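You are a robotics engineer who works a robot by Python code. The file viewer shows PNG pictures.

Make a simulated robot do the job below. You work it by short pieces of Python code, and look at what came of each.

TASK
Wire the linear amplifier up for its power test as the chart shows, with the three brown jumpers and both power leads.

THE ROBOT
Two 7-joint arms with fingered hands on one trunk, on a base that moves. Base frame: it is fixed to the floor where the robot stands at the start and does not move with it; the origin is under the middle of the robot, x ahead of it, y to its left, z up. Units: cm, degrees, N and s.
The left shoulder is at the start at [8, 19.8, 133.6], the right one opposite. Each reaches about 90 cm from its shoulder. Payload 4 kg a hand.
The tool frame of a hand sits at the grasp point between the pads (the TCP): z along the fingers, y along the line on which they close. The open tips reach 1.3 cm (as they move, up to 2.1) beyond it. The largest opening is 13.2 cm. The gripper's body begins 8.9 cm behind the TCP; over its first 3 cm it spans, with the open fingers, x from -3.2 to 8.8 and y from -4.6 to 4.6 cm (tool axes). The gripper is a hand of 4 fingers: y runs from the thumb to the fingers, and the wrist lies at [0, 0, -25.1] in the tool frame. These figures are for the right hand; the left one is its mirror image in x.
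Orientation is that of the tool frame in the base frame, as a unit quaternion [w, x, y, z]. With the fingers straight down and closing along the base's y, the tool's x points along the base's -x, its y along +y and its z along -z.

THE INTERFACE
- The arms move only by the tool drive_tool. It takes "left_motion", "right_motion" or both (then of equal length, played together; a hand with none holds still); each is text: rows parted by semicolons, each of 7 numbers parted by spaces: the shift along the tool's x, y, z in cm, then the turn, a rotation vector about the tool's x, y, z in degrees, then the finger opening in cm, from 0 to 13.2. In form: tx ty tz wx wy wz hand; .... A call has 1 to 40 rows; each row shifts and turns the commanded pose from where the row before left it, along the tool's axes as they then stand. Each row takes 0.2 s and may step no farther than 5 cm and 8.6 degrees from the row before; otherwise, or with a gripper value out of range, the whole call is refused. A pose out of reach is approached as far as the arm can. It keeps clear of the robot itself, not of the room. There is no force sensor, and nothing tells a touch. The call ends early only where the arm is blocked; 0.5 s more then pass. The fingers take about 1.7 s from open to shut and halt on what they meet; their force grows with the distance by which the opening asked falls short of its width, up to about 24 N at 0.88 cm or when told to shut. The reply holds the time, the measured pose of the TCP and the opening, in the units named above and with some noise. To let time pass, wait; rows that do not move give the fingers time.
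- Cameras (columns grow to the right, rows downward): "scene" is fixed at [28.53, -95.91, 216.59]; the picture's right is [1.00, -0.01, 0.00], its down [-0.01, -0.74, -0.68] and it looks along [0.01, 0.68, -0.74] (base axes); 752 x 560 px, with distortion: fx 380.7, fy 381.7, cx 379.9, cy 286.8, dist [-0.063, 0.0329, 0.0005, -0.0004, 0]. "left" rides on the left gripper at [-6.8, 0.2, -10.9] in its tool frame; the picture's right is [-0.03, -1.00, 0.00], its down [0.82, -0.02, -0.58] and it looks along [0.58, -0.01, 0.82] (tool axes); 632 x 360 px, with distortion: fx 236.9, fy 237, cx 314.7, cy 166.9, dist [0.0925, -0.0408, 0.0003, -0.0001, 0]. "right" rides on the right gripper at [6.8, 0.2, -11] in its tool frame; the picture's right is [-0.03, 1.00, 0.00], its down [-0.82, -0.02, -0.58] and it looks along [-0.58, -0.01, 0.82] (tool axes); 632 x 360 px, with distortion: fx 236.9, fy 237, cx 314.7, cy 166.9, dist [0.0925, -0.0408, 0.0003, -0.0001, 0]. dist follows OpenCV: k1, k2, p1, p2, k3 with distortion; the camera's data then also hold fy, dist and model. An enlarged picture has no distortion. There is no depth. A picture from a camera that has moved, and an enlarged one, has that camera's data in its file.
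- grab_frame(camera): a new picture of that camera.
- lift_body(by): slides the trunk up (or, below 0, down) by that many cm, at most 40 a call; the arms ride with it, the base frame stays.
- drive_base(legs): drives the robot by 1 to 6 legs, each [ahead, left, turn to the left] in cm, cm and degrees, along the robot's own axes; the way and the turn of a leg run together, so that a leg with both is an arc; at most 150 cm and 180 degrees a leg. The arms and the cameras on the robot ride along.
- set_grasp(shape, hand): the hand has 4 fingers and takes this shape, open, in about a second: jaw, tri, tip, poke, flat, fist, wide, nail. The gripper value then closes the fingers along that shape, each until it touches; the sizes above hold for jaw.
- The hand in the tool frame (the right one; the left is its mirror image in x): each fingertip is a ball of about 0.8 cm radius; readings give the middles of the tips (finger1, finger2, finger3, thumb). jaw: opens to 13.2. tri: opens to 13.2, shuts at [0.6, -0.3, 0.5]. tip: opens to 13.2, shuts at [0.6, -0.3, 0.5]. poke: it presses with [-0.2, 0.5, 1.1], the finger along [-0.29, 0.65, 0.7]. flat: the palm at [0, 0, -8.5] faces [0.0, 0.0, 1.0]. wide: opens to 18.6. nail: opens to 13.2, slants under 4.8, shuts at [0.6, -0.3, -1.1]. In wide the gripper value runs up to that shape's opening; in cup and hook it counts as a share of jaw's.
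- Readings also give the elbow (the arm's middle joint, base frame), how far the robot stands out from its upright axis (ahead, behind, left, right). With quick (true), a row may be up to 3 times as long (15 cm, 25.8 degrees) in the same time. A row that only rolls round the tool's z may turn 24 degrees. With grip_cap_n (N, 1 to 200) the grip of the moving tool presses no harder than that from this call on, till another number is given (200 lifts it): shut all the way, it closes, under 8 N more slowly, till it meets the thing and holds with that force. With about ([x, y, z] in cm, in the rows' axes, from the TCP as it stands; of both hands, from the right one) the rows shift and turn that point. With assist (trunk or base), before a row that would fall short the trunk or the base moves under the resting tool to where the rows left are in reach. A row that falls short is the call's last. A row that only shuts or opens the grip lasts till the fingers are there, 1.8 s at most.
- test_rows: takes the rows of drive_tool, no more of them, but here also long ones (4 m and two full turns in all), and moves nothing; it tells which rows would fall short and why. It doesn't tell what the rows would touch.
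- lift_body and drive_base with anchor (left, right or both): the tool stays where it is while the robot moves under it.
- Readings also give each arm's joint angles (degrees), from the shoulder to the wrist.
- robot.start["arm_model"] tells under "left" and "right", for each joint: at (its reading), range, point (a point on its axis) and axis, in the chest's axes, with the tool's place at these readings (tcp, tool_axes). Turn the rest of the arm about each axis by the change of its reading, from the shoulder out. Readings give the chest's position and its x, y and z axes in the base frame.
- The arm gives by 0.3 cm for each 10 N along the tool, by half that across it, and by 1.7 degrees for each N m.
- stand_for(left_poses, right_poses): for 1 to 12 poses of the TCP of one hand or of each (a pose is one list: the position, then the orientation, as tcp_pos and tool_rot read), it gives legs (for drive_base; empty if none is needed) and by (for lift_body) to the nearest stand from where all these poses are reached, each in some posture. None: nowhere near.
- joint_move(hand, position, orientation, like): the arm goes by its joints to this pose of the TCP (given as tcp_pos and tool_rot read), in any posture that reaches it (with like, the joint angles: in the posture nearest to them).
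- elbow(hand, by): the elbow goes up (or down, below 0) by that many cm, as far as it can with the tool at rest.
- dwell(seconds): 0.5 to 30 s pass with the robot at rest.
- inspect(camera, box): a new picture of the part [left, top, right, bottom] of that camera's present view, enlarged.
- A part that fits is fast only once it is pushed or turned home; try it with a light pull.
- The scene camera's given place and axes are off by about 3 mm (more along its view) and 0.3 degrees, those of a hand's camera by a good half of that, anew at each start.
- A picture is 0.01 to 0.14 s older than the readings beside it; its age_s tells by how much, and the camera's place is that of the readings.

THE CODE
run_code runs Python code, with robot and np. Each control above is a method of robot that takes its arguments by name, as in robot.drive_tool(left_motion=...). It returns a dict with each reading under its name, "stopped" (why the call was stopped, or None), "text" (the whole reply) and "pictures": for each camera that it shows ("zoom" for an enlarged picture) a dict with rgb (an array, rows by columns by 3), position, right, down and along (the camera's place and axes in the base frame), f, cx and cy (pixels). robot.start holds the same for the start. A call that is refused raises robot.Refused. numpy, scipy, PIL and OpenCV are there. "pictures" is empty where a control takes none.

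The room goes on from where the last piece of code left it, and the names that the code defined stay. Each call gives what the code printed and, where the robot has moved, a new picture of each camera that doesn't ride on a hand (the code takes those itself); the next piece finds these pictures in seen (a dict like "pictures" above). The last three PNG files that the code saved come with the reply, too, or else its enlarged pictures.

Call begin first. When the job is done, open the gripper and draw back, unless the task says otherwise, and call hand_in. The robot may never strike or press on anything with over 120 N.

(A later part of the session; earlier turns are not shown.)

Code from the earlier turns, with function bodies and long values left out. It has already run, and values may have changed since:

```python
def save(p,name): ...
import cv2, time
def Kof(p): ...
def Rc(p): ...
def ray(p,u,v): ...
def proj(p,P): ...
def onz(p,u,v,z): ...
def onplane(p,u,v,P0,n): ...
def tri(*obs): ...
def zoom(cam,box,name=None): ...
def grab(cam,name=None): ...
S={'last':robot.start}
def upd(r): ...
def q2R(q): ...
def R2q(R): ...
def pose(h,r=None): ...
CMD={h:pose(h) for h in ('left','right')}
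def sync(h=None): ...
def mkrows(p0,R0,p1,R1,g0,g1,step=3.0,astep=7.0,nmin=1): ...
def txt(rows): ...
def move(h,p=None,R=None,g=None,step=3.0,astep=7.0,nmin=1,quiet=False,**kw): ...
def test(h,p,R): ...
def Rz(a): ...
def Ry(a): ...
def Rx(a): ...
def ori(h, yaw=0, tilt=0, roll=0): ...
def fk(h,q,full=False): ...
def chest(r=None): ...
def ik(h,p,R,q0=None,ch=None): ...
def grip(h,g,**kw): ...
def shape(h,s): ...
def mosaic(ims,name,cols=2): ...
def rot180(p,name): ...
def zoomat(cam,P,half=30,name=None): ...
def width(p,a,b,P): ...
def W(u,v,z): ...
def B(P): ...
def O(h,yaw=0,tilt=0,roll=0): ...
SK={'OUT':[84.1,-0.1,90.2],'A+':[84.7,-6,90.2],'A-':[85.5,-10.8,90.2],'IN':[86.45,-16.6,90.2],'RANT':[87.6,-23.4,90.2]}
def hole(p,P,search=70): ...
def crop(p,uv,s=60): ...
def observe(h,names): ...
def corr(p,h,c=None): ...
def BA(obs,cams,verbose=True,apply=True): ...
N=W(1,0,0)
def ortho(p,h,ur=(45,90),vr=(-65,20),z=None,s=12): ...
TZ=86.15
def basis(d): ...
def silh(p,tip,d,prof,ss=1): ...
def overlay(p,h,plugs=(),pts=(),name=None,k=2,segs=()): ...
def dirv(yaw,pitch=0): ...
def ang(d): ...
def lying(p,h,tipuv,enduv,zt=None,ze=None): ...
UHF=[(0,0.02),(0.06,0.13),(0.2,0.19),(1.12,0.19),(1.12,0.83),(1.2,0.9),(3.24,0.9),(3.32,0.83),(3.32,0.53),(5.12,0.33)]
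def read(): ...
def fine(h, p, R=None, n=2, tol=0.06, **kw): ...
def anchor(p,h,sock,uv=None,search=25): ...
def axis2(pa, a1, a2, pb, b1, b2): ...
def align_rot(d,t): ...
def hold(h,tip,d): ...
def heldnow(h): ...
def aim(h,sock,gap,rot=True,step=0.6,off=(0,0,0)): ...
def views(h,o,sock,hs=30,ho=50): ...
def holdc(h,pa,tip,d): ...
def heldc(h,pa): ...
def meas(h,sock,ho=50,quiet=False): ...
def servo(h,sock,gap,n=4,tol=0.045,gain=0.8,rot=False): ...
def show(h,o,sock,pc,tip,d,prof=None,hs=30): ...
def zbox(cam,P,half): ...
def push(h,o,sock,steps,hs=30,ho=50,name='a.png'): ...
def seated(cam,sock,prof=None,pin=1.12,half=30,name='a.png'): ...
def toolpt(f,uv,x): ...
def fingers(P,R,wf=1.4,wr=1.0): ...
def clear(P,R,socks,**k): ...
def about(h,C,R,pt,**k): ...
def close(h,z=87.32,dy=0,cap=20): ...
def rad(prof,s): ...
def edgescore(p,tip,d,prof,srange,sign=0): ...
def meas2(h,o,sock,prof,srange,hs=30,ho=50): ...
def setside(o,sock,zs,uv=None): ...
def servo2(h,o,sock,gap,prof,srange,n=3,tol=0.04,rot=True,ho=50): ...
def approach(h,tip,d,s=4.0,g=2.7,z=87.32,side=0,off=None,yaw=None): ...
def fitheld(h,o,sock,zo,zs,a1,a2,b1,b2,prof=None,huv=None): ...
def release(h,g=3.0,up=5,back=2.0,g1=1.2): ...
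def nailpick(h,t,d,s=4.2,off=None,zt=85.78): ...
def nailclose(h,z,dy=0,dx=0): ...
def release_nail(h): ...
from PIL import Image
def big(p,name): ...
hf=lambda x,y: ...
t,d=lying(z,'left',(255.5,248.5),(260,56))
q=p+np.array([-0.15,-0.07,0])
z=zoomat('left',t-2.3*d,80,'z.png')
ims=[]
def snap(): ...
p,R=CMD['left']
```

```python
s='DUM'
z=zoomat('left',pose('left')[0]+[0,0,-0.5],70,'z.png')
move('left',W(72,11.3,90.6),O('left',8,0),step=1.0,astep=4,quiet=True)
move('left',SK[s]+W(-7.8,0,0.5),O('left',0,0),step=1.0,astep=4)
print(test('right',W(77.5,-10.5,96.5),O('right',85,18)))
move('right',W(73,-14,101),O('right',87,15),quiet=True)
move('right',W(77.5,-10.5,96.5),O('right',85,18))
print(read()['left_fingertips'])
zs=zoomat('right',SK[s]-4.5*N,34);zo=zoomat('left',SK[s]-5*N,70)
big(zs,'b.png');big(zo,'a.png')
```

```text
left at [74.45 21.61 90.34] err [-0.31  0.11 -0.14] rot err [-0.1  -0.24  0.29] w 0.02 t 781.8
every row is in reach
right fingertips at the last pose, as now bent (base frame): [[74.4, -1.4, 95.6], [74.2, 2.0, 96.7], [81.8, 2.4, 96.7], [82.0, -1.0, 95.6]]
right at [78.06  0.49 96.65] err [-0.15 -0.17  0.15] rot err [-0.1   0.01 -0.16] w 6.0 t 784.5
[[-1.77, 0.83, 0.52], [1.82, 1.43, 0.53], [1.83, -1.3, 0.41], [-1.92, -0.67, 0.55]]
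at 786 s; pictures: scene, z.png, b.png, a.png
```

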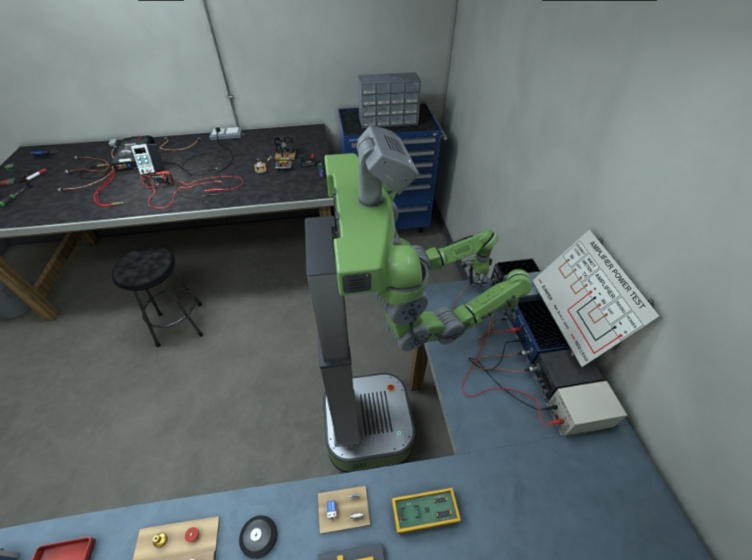

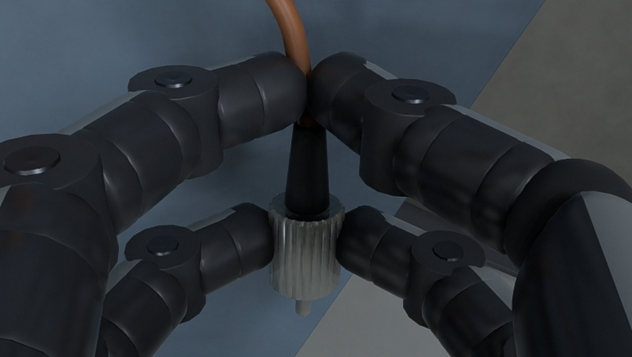

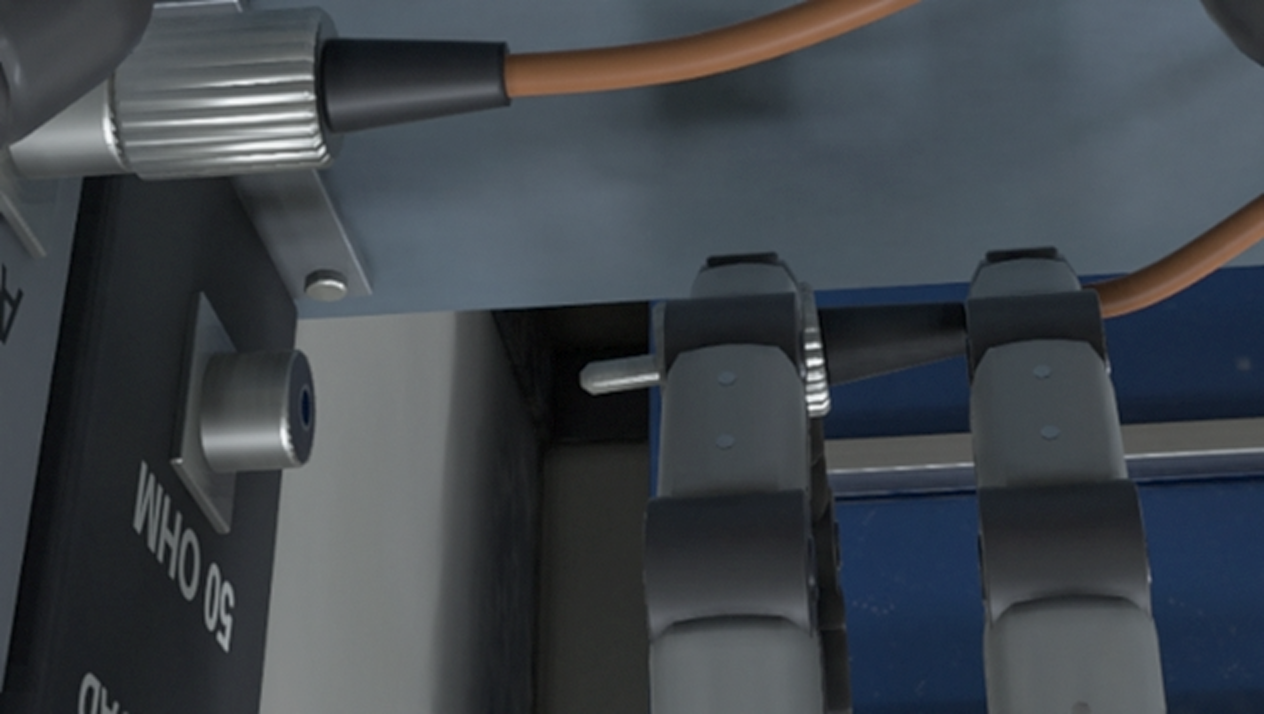

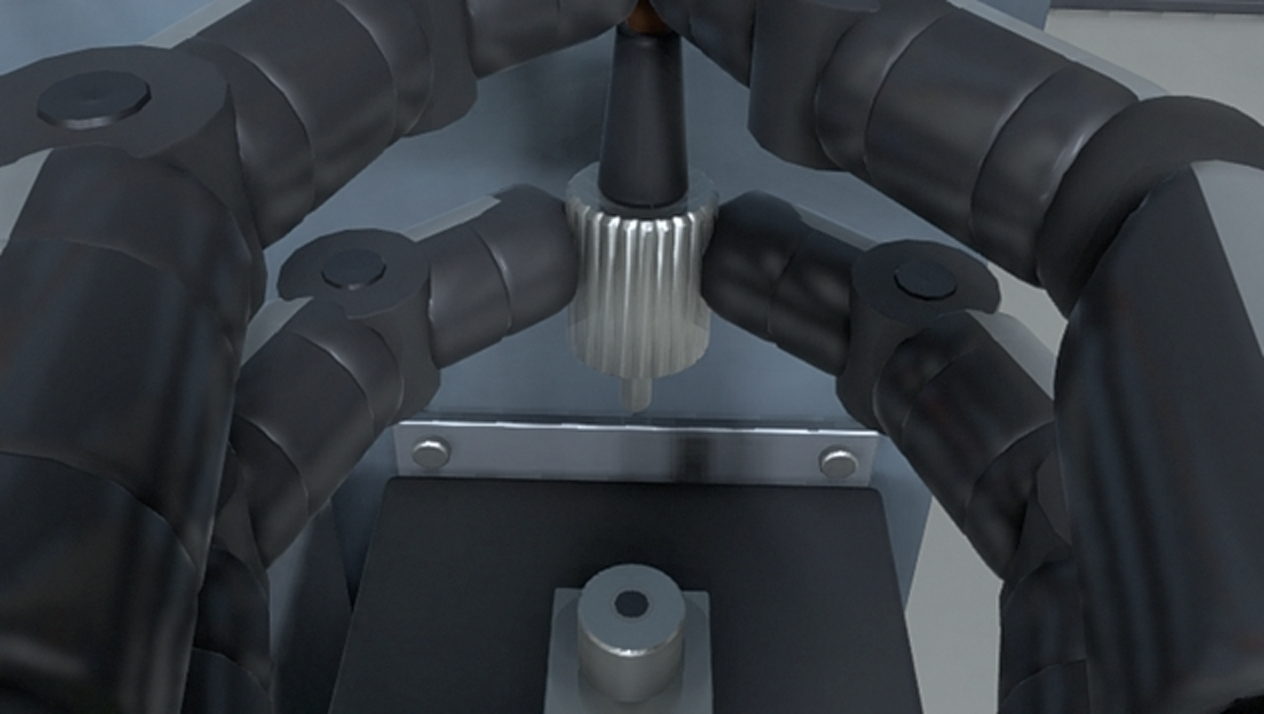

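```python
fitheld('left','right',s,zo,zs,hf(636,410),hf(648,28),hf(580,378),hf(963,327),UHF,huv=hf(305,408))
```

```text
left hole [315.3 301.6] score 3.9 shift [ 0.06 -0.03  0.08]
right hole [152.2 203.8] score 99 shift [-0.07 -0.1  -0.24]
rel [-3.81 -0.01 -0.22] (np.float64(-0.2), np.float64(5.0))
in tool [4.31 0.22 0.6 ]
at 786 s; pictures: a.png, b.png
```

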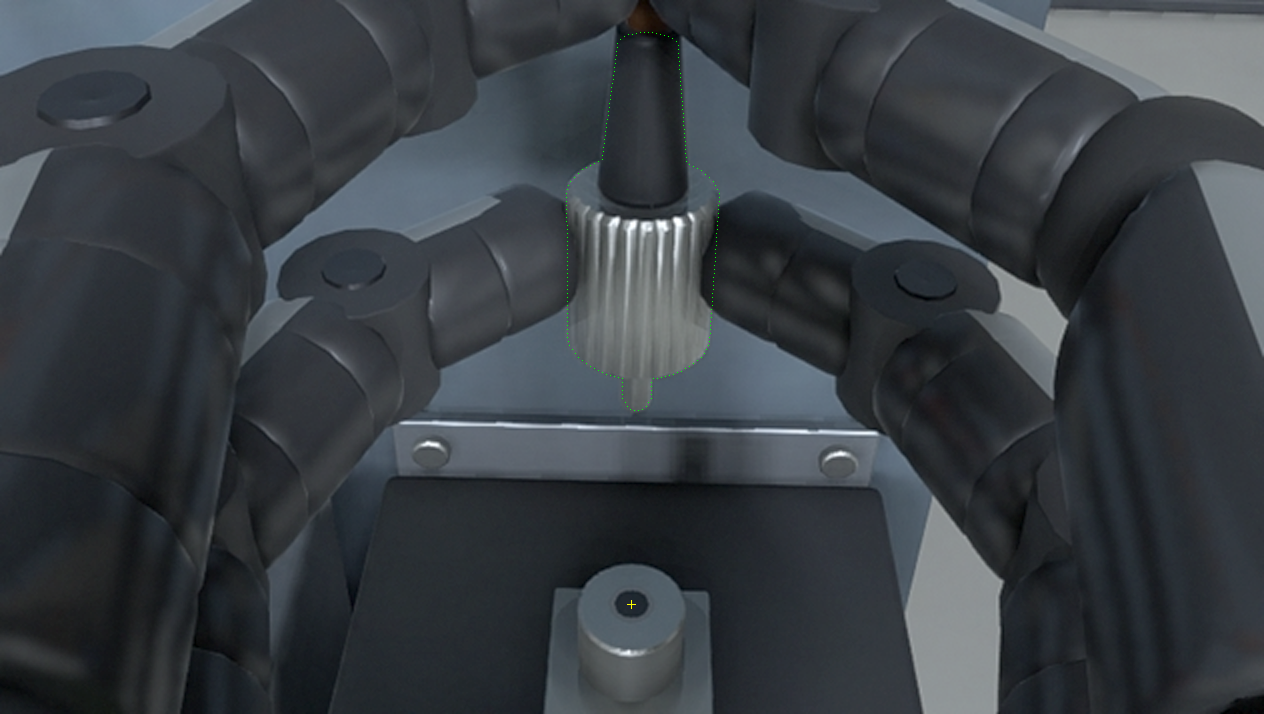

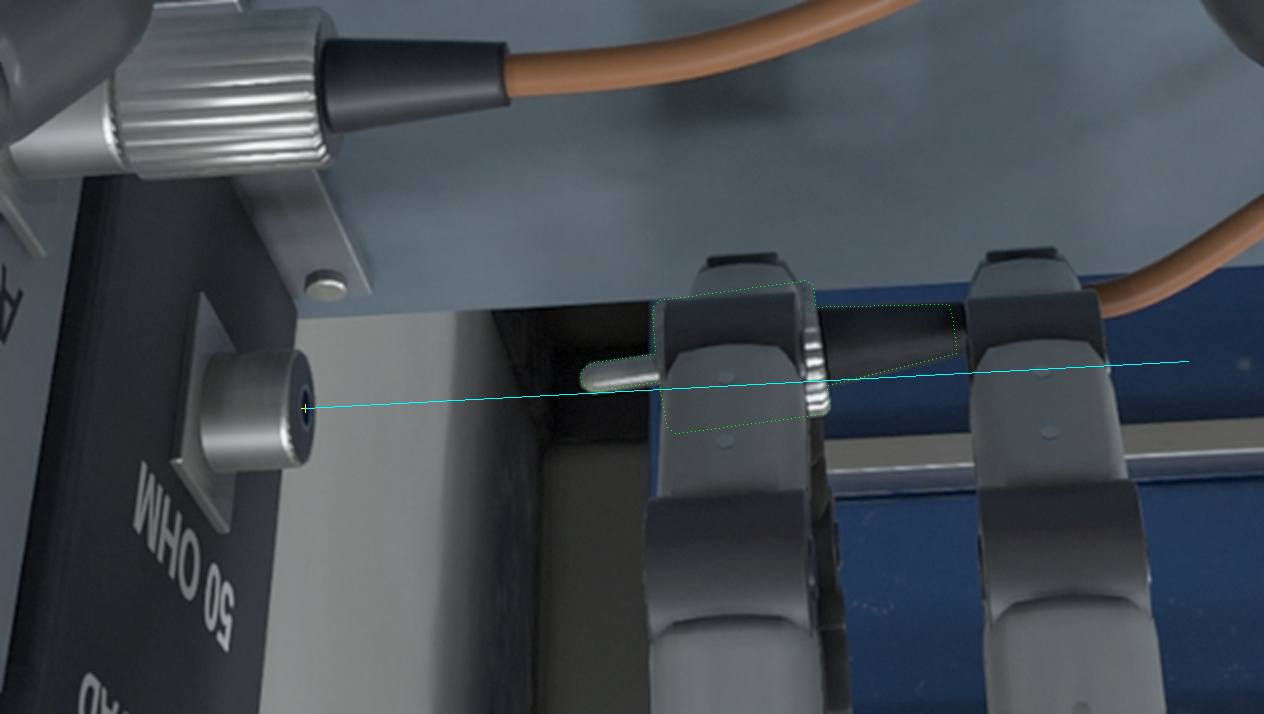

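```python
servo2('left','right',s,1.5,UHF,(3.6,4.2),n=1)
servo2('left','right',s,0.45,UHF,(3.6,4.2),n=3,rot=False)
```

```text
rel [-3.98  0.02 -0.23] (np.float64(-0.2), np.float64(5.0)) along -0.13 edge 4.9
rel [-1.2   0.02  0.11] (np.float64(-0.1), np.float64(0.1)) along -0.06 edge 3.7
rel [-1.18  0.02  0.09] (np.float64(-0.1), np.float64(0.1)) along -0.03 edge 3.5
rel [-0.39 -0.04 -0.02] (np.float64(-0.1), np.float64(-0.0)) along 0.14 edge 6.2
at 802 s; pictures: scene, a.png, b.png
```

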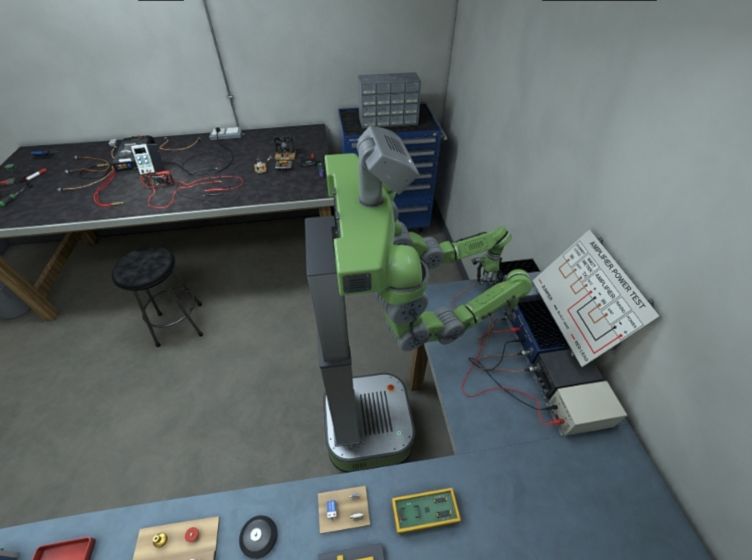

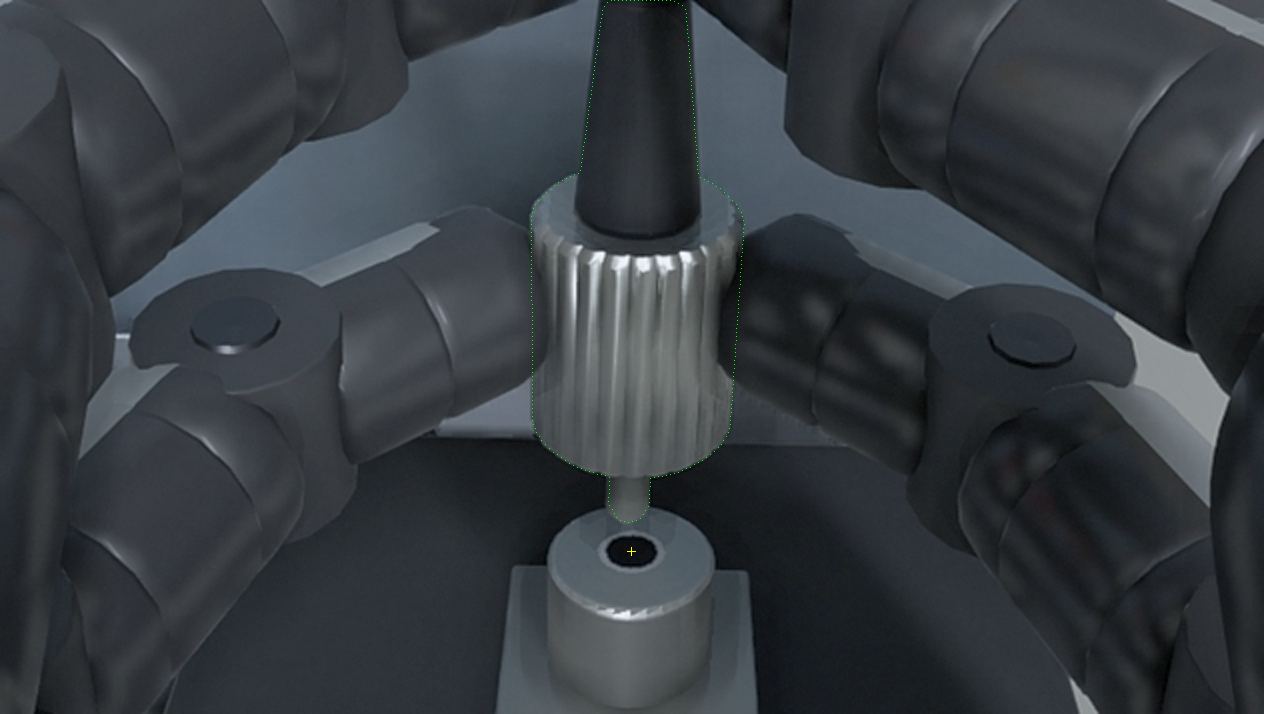

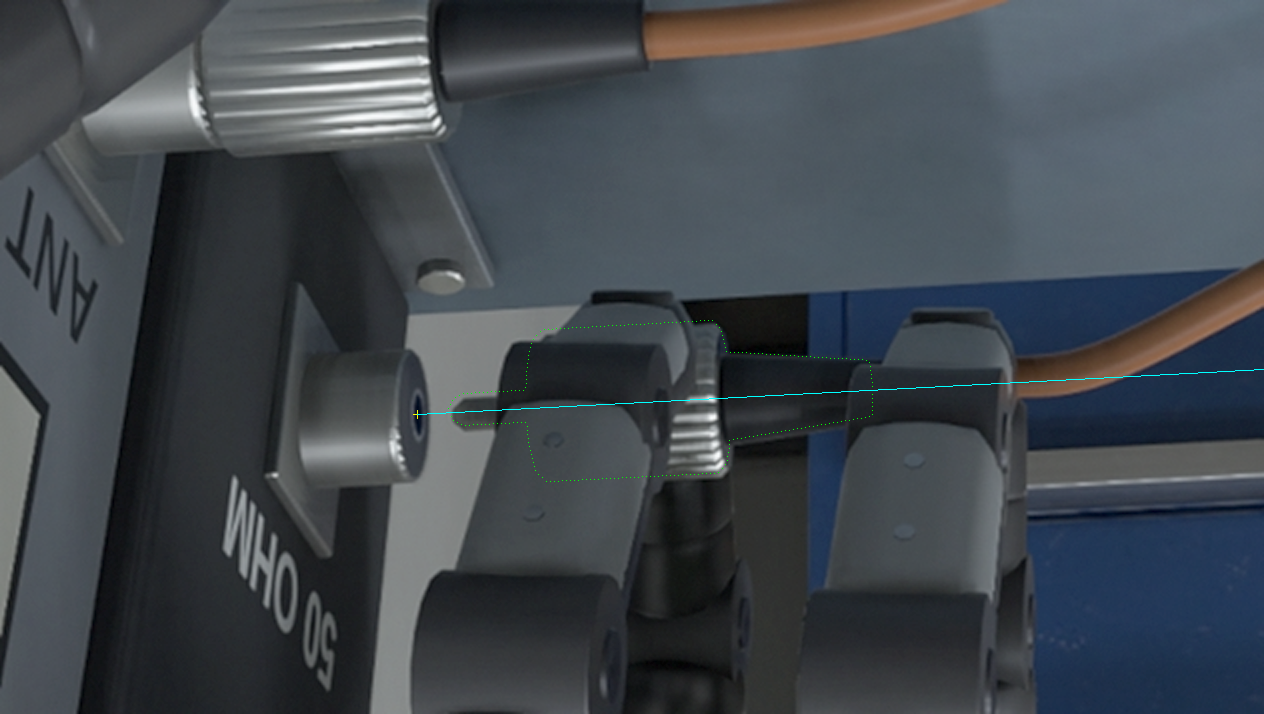

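```python
move('left',CMD['left'][0]+W(0,0.04,-0.02),quiet=True)
push('left','right',s,[0.5,0.4,0.4])
```

```text
0.5 cmd-meas [ 0.35 -0.17 -0.03] tcp [-4.39  0.15  1.01] [[-1.77, 0.83, 0.52], [1.82, 1.43, 0.53], [1.83, -1.3, 0.41], [-1.92, -0.67, 0.55]]
0.4 cmd-meas [ 0.28 -0.13  0.04] tcp [-3.92  0.12  0.94] [[-1.77, 0.83, 0.52], [1.82, 1.43, 0.53], [1.83, -1.3, 0.41], [-1.92, -0.67, 0.55]]
0.4 cmd-meas [ 0.41 -0.16 -0.01] tcp [-3.65  0.15  0.99] [[-1.77, 0.83, 0.52], [1.82, 1.43, 0.53], [1.83, -1.3, 0.41], [-1.92, -0.67, 0.55]]
at 811 s; pictures: scene, a.png
```

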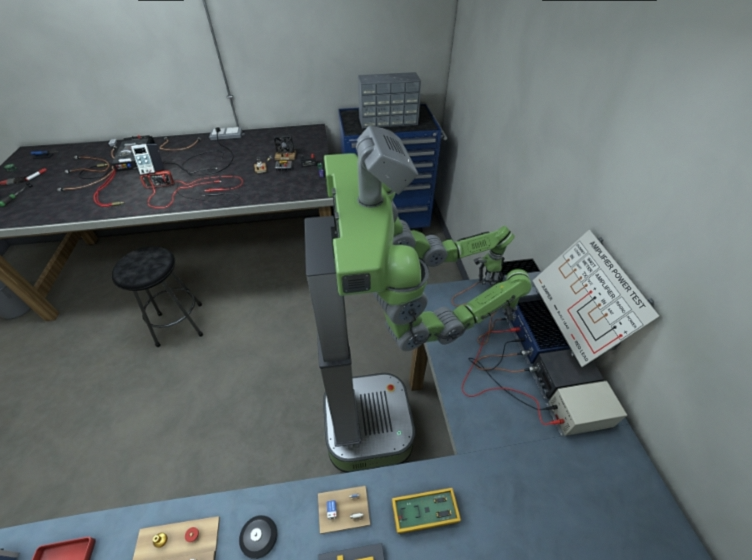

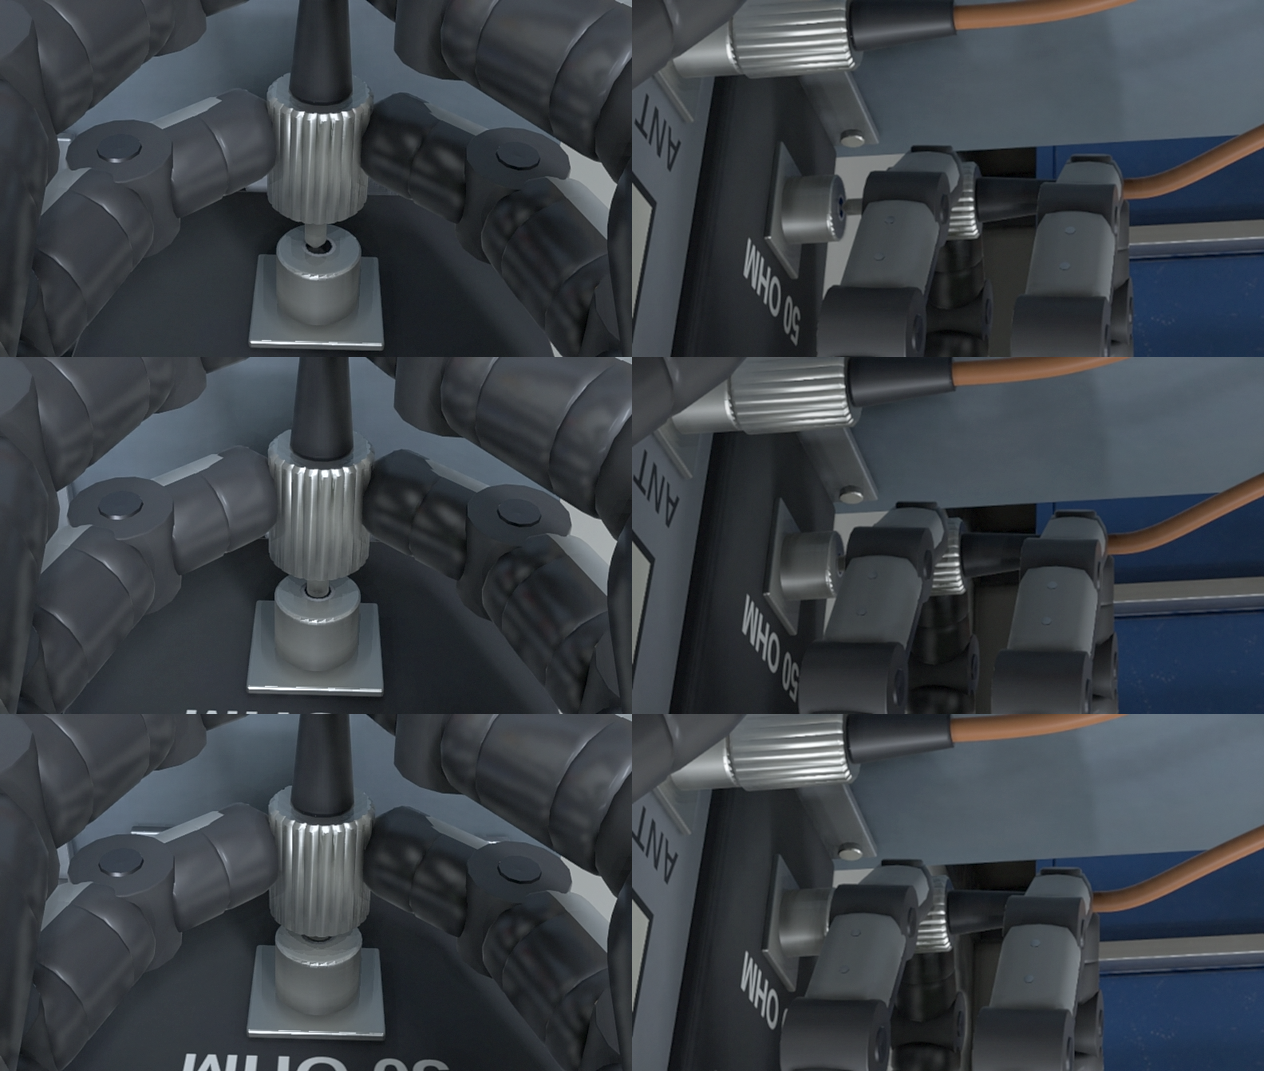

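```python
push('left','right',s,[0.55,0.35,-0.9])
```

```text
0.55 cmd-meas [ 0.45 -0.18 -0.04] tcp [-3.13  0.17  1.02] [[-1.77, 0.83, 0.52], [1.82, 1.43, 0.53], [1.83, -1.3, 0.41], [-1.92, -0.67, 0.55]]
0.35 cmd-meas [ 0.65 -0.2   0.07] tcp [-2.99  0.19  0.91] [[-1.78, 0.6, 0.52], [1.82, 1.43, 0.53], [1.83, -1.3, 0.41], [-1.87, -0.61, 0.57]]
-0.9 cmd-meas [-0.19 -0.1  -0.  ] tcp [-3.04  0.09  0.98] [[-1.78, 0.6, 0.52], [1.82, 1.43, 0.53], [1.83, -1.3, 0.41], [-1.93, -0.54, 0.58]]
at 817 s; pictures: scene, a.png
```

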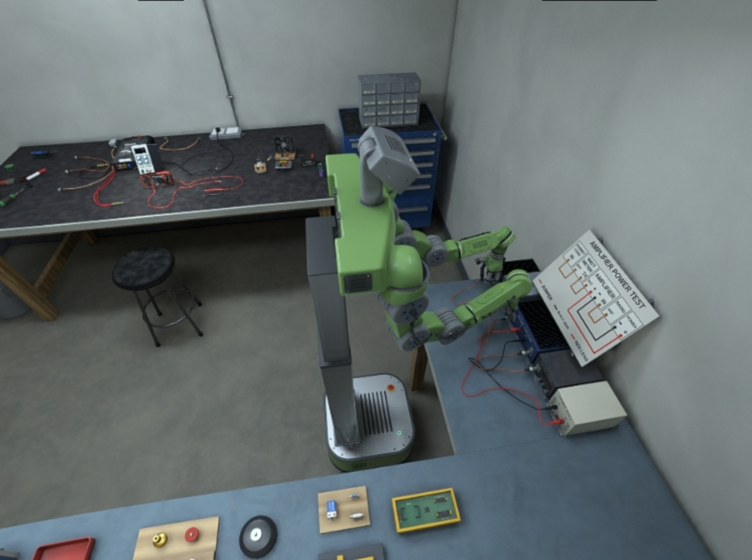

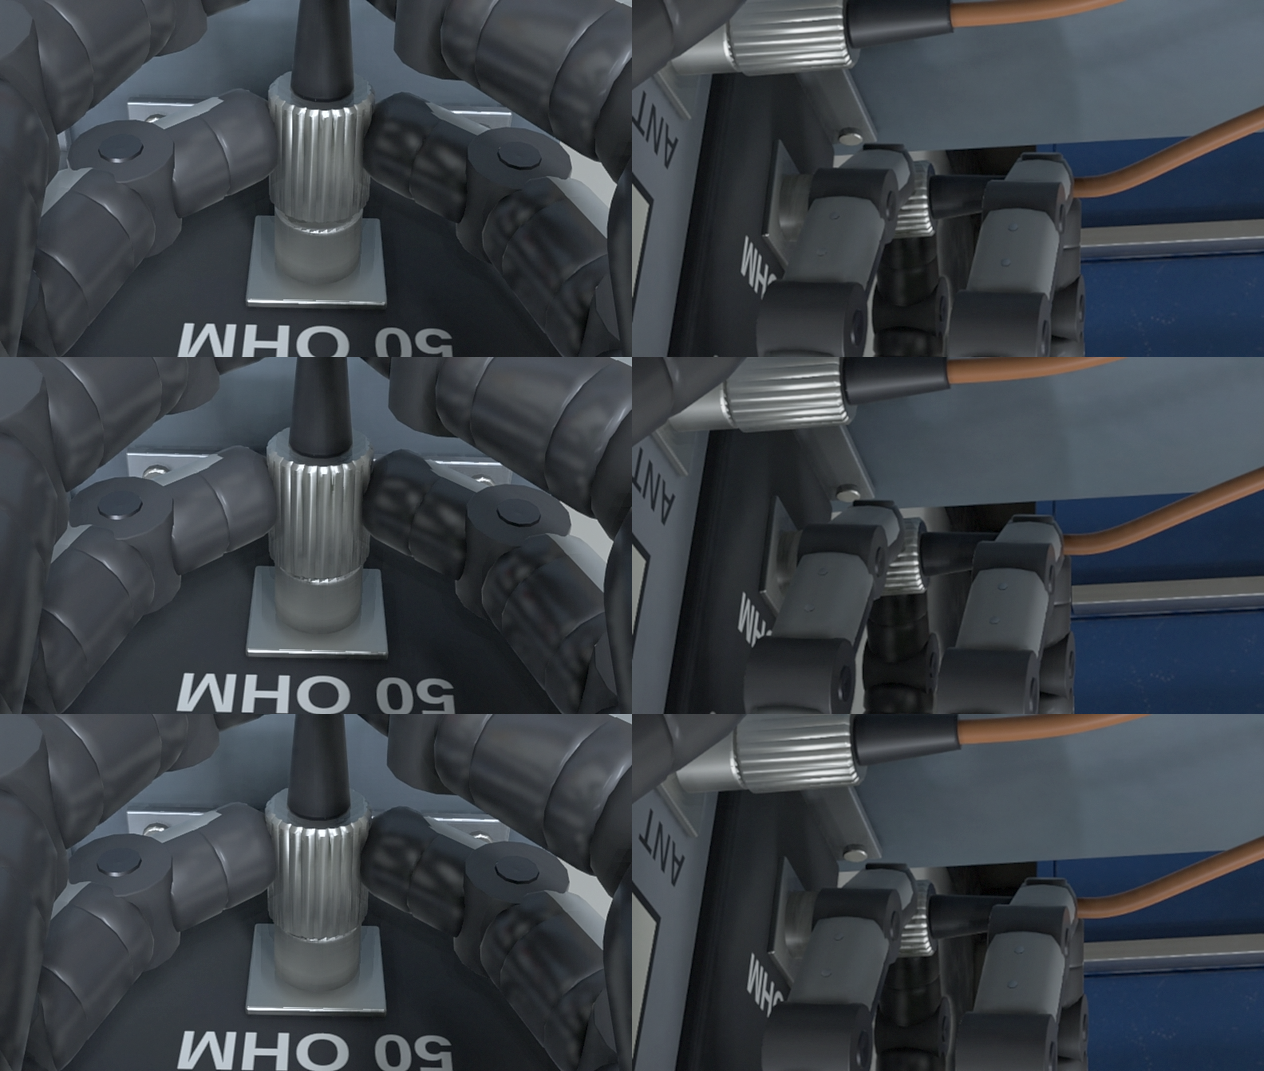

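```python
move('left',CMD['left'][0]+0.35*N,step=0.15,quiet=True); release('left',g=2.8); seated('right','DUM',name='b.png')
grab('left','l.png')
```

```text
left width 1.25 tips [[-1.82, 1.4, 0.42], [1.77, 1.55, 0.68], [1.77, -1.54, 0.62], [-1.9, -1.4, 0.42]]
left width 2.86 tips [[-1.72, 2.21, 0.5], [1.8, 2.34, 0.48], [1.83, -2.23, 0.5], [-1.88, -2.22, 0.53]]
at 822 s; pictures: scene, b.png, l.png
```

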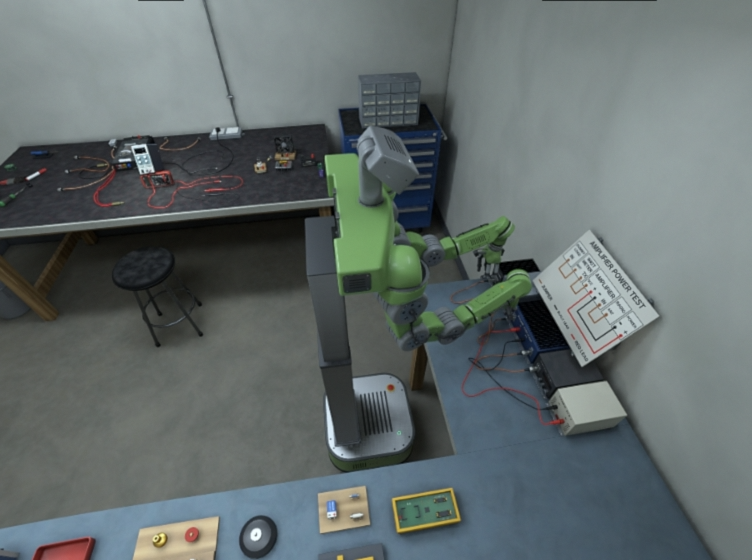

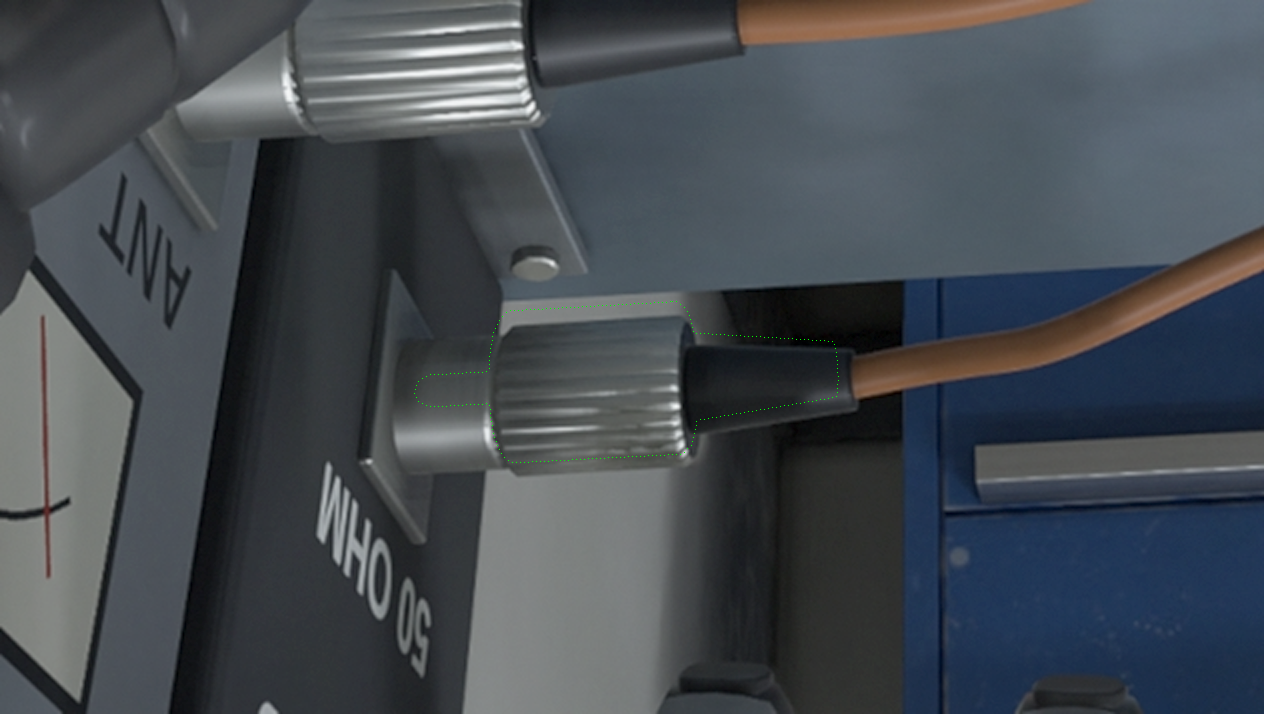

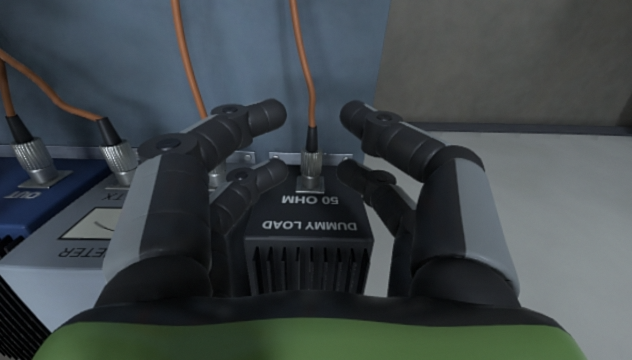

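```python
move('left',W(74,8,104),O('left',0,0),g=11,quiet=True)
move('right',W(73,-16,104),O('right',80,10),g=11,quiet=True)
move('right',W(74,-32,104),O('right',0,0),quiet=True)
move('left',W(76,6.5,102),O('left',0,0),quiet=True)
ims=[]
def chk(cam,names,half=22):
    for n in names:
        z=zoomat(cam,SK[n]-1.5*N,half); im=np.ascontiguousarray((255*(z['rgb'][::-1,::-1]/255.)**0.75).astype(np.uint8))
        im=np.ascontiguousarray(im[:,138:494]); cv2.putText(im,n,(5,22),0,0.7,(255,255,0),2); ims.append(im)
chk('left',['DUM','MANT'])
move('left',W(76,-8,102),O('left',0,0),quiet=True); chk('left',['TX','OUT'])
move('left',W(66,8,106),O('left',0,0),quiet=True)
move('right',W(76,-20,102),O('right',0,0),quiet=True); chk('right',['A+','A-'])
move('right',W(76,-32,102),O('right',0,0),quiet=True); chk('right',['IN','RANT'])
move('right',W(76,-54,102),O('right',0,0),quiet=True); chk('right',['P-','P+'])
pr=grab('right')
Image.fromarray(np.vstack([np.hstack(ims[:4]),np.hstack(ims[4:8]),np.hstack(ims[8:]+[np.zeros_like(ims[0])]*2)])).save('m.png')
Image.fromarray(np.ascontiguousarray(pr['rgb'][::-1,::-1])).save('r.png')
```

```text
at 839 s; pictures: scene, m.png, r.png
```

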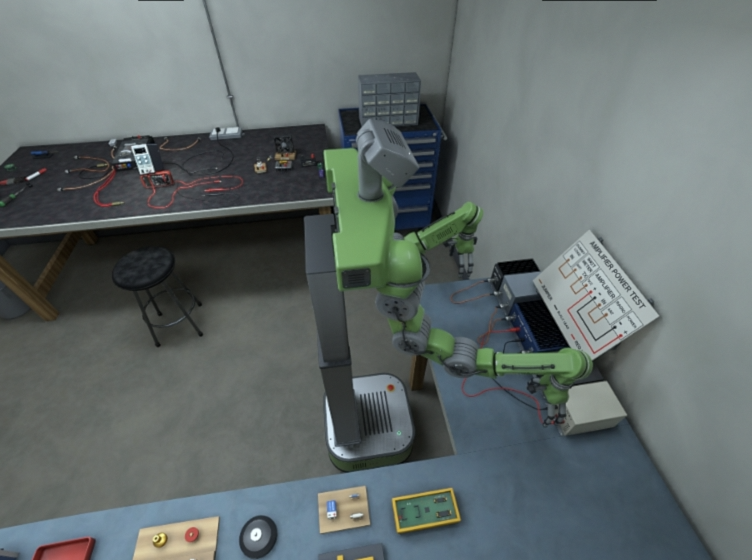

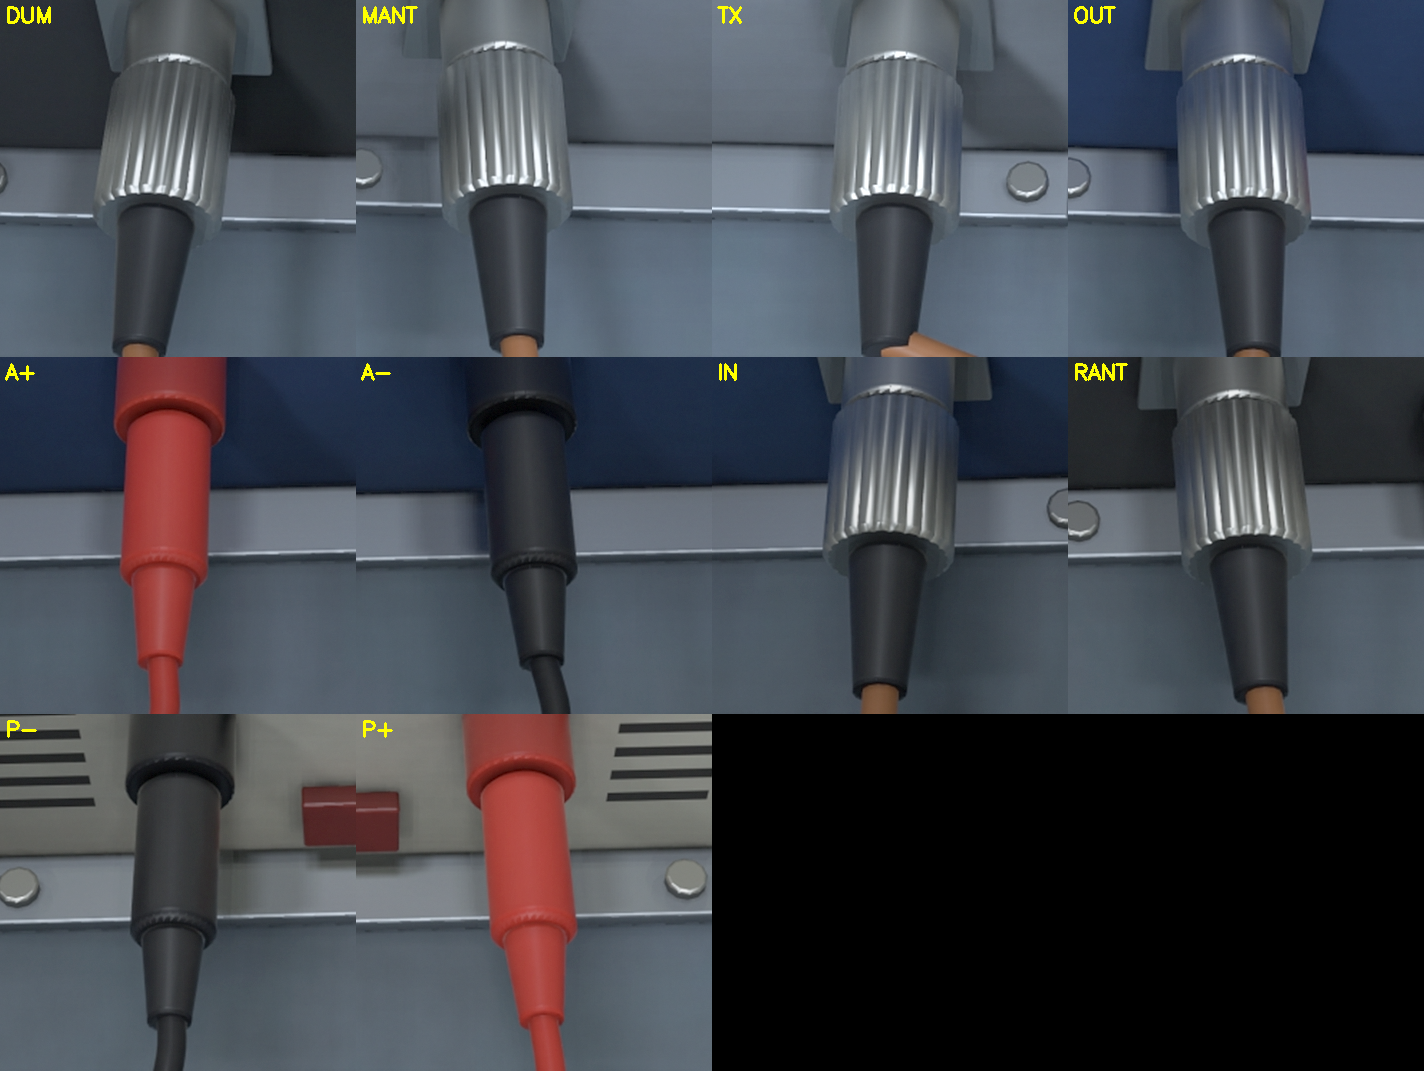

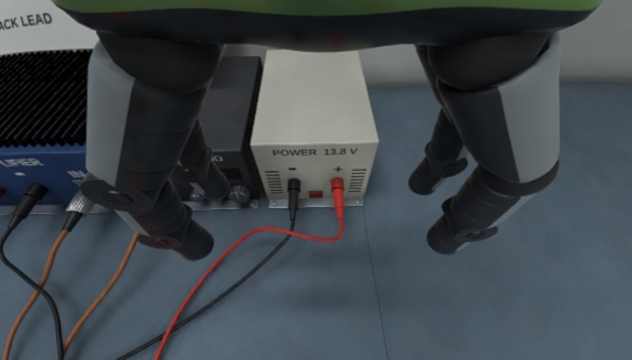

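```python
move('right',W(62,-36,111),O('right',0,0),g=13,quiet=True)
move('left',W(62,2,111),O('left',0,0),g=13,quiet=True)
robot.dwell(seconds=2)
pl=grab('left');pr=grab('right')
Image.fromarray(np.vstack([cv2.resize(np.ascontiguousarray(p['rgb'][::-1,::-1]),None,fx=2,fy=2,interpolation=cv2.INTER_CUBIC) for p in (pl,pr)])).save('m.png')
z=zoom('scene',[420,220,680,450]); Image.fromarray(cv2.resize(z['rgb'],None,fx=1.8,fy=1.8,interpolation=cv2.INTER_CUBIC)).save('s.png')
print(pose('left')[0],pose('right')[0])
```

```text
NOT REACHED time_s: 840.8
left_tcp_pos: [64.08, 17.61, 106.0]
left_tool_rot: [-0.002, 0.997, 0.074, 0.001]
left_width: 11.01
left_shape: jaw
left_fingertips: [[-1.84, 6.31, 0.6], [1.85, 6.34, 0.6], [1.86, -6.35, 0.55], [-1.83, -6.35, 0.63]]
left_joint angles: [5.5, -31.6, 83.8, 65.7, 107.1, 162.4, 12.0]
left_elbow: [36.15, 10.42, 120.19]
right_tcp_pos: [70.13, -30.18, 108.94]
right_tool_rot: [-0.001, -0.071, 0.997, 0.0]
right_width: 12.99
right_shape: jaw
right_fingertips: [[1.82, 7.27, 0.46], [-1.79, 7.26, 0.6], [-1.77, -7.31, 0.53], [1.85, -7.33, 0.48]]
right_joint angles: [8.7, -36.1, 94.9, 59.6, 104.8, 165.0, 6.0]
right_elbow: [41.18, -29.66, 122.62]
right hand out of reach, approached as far as the arm can: row 8 (row 8: joint 3, 6 at its end (1 is at the shoulder); short by 2.8 cm and 0.0 degrees)
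right joints allow a turn about the tool's z of: [160.0, -180.0]
trunk travel left (down, up): [-82.9, 1.1]
robot x, y, heading: [24.68, -11.24, 8.1]
stands out: [48.7, 27.5, 30.9, 33.3]
chest position: [24.58, -11.43, 142.01]
chest axes: [[0.9901, 0.1405, -0.0018], [-0.1405, 0.9901, 0.0002], [0.0018, 0.0, 1.0]]
NOT REACHED time_s: 841.7
left_tcp_pos: [62.47, 13.91, 108.6]
left_tool_rot: [-0.003, 0.997, 0.075, 0.002]
left_width: 13.01
left_shape: jaw
left_fingertips: [[-1.79, 7.32, 0.56], [1.78, 7.35, 0.5], [1.84, -7.34, 0.47], [-1.87, -7.26, 0.63]]
left_joint angles: [-0.1, -41.3, 95.0, 65.0, 104.6, 165.0, 15.2]
left_elbow: [34.06, 9.81, 122.31]
left hand out of reach, approached as far as the arm can: row 2 (row 2: joint 3, 6 at its end (1 is at the shoulder); short by 1.2 cm and 0.0 degrees)
right_tcp_pos: [70.01, -30.26, 108.81]
right_tool_rot: [-0.001, -0.071, 0.997, 0.0]
right_width: 12.99
right_shape: jaw
right_fingertips: [[1.82, 7.27, 0.46], [-1.79, 7.26, 0.6], [-1.77, -7.31, 0.53], [1.85, -7.33, 0.48]]
right_joint angles: [8.7, -35.9, 94.9, 59.4, 104.8, 165.0, 6.0]
right_elbow: [41.18, -29.66, 122.62]
left joints allow a turn about the tool's z of: [190.0, -150.0]
trunk travel left (down, up): [-82.9, 1.1]
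robot x, y, heading: [24.67, -11.24, 8.1]
stands out: [47.7, 27.5, 28.0, 33.3]
chest position: [24.32, -11.53, 141.94]
chest axes: [[0.9901, 0.1405, -0.0007], [-0.1405, 0.9901, 0.0004], [0.0008, -0.0003, 1.0]]
[ 62.47  13.91 108.6 ] [ 70.01 -30.26 108.81]
at 844 s; pictures: scene, m.png, s.png
```

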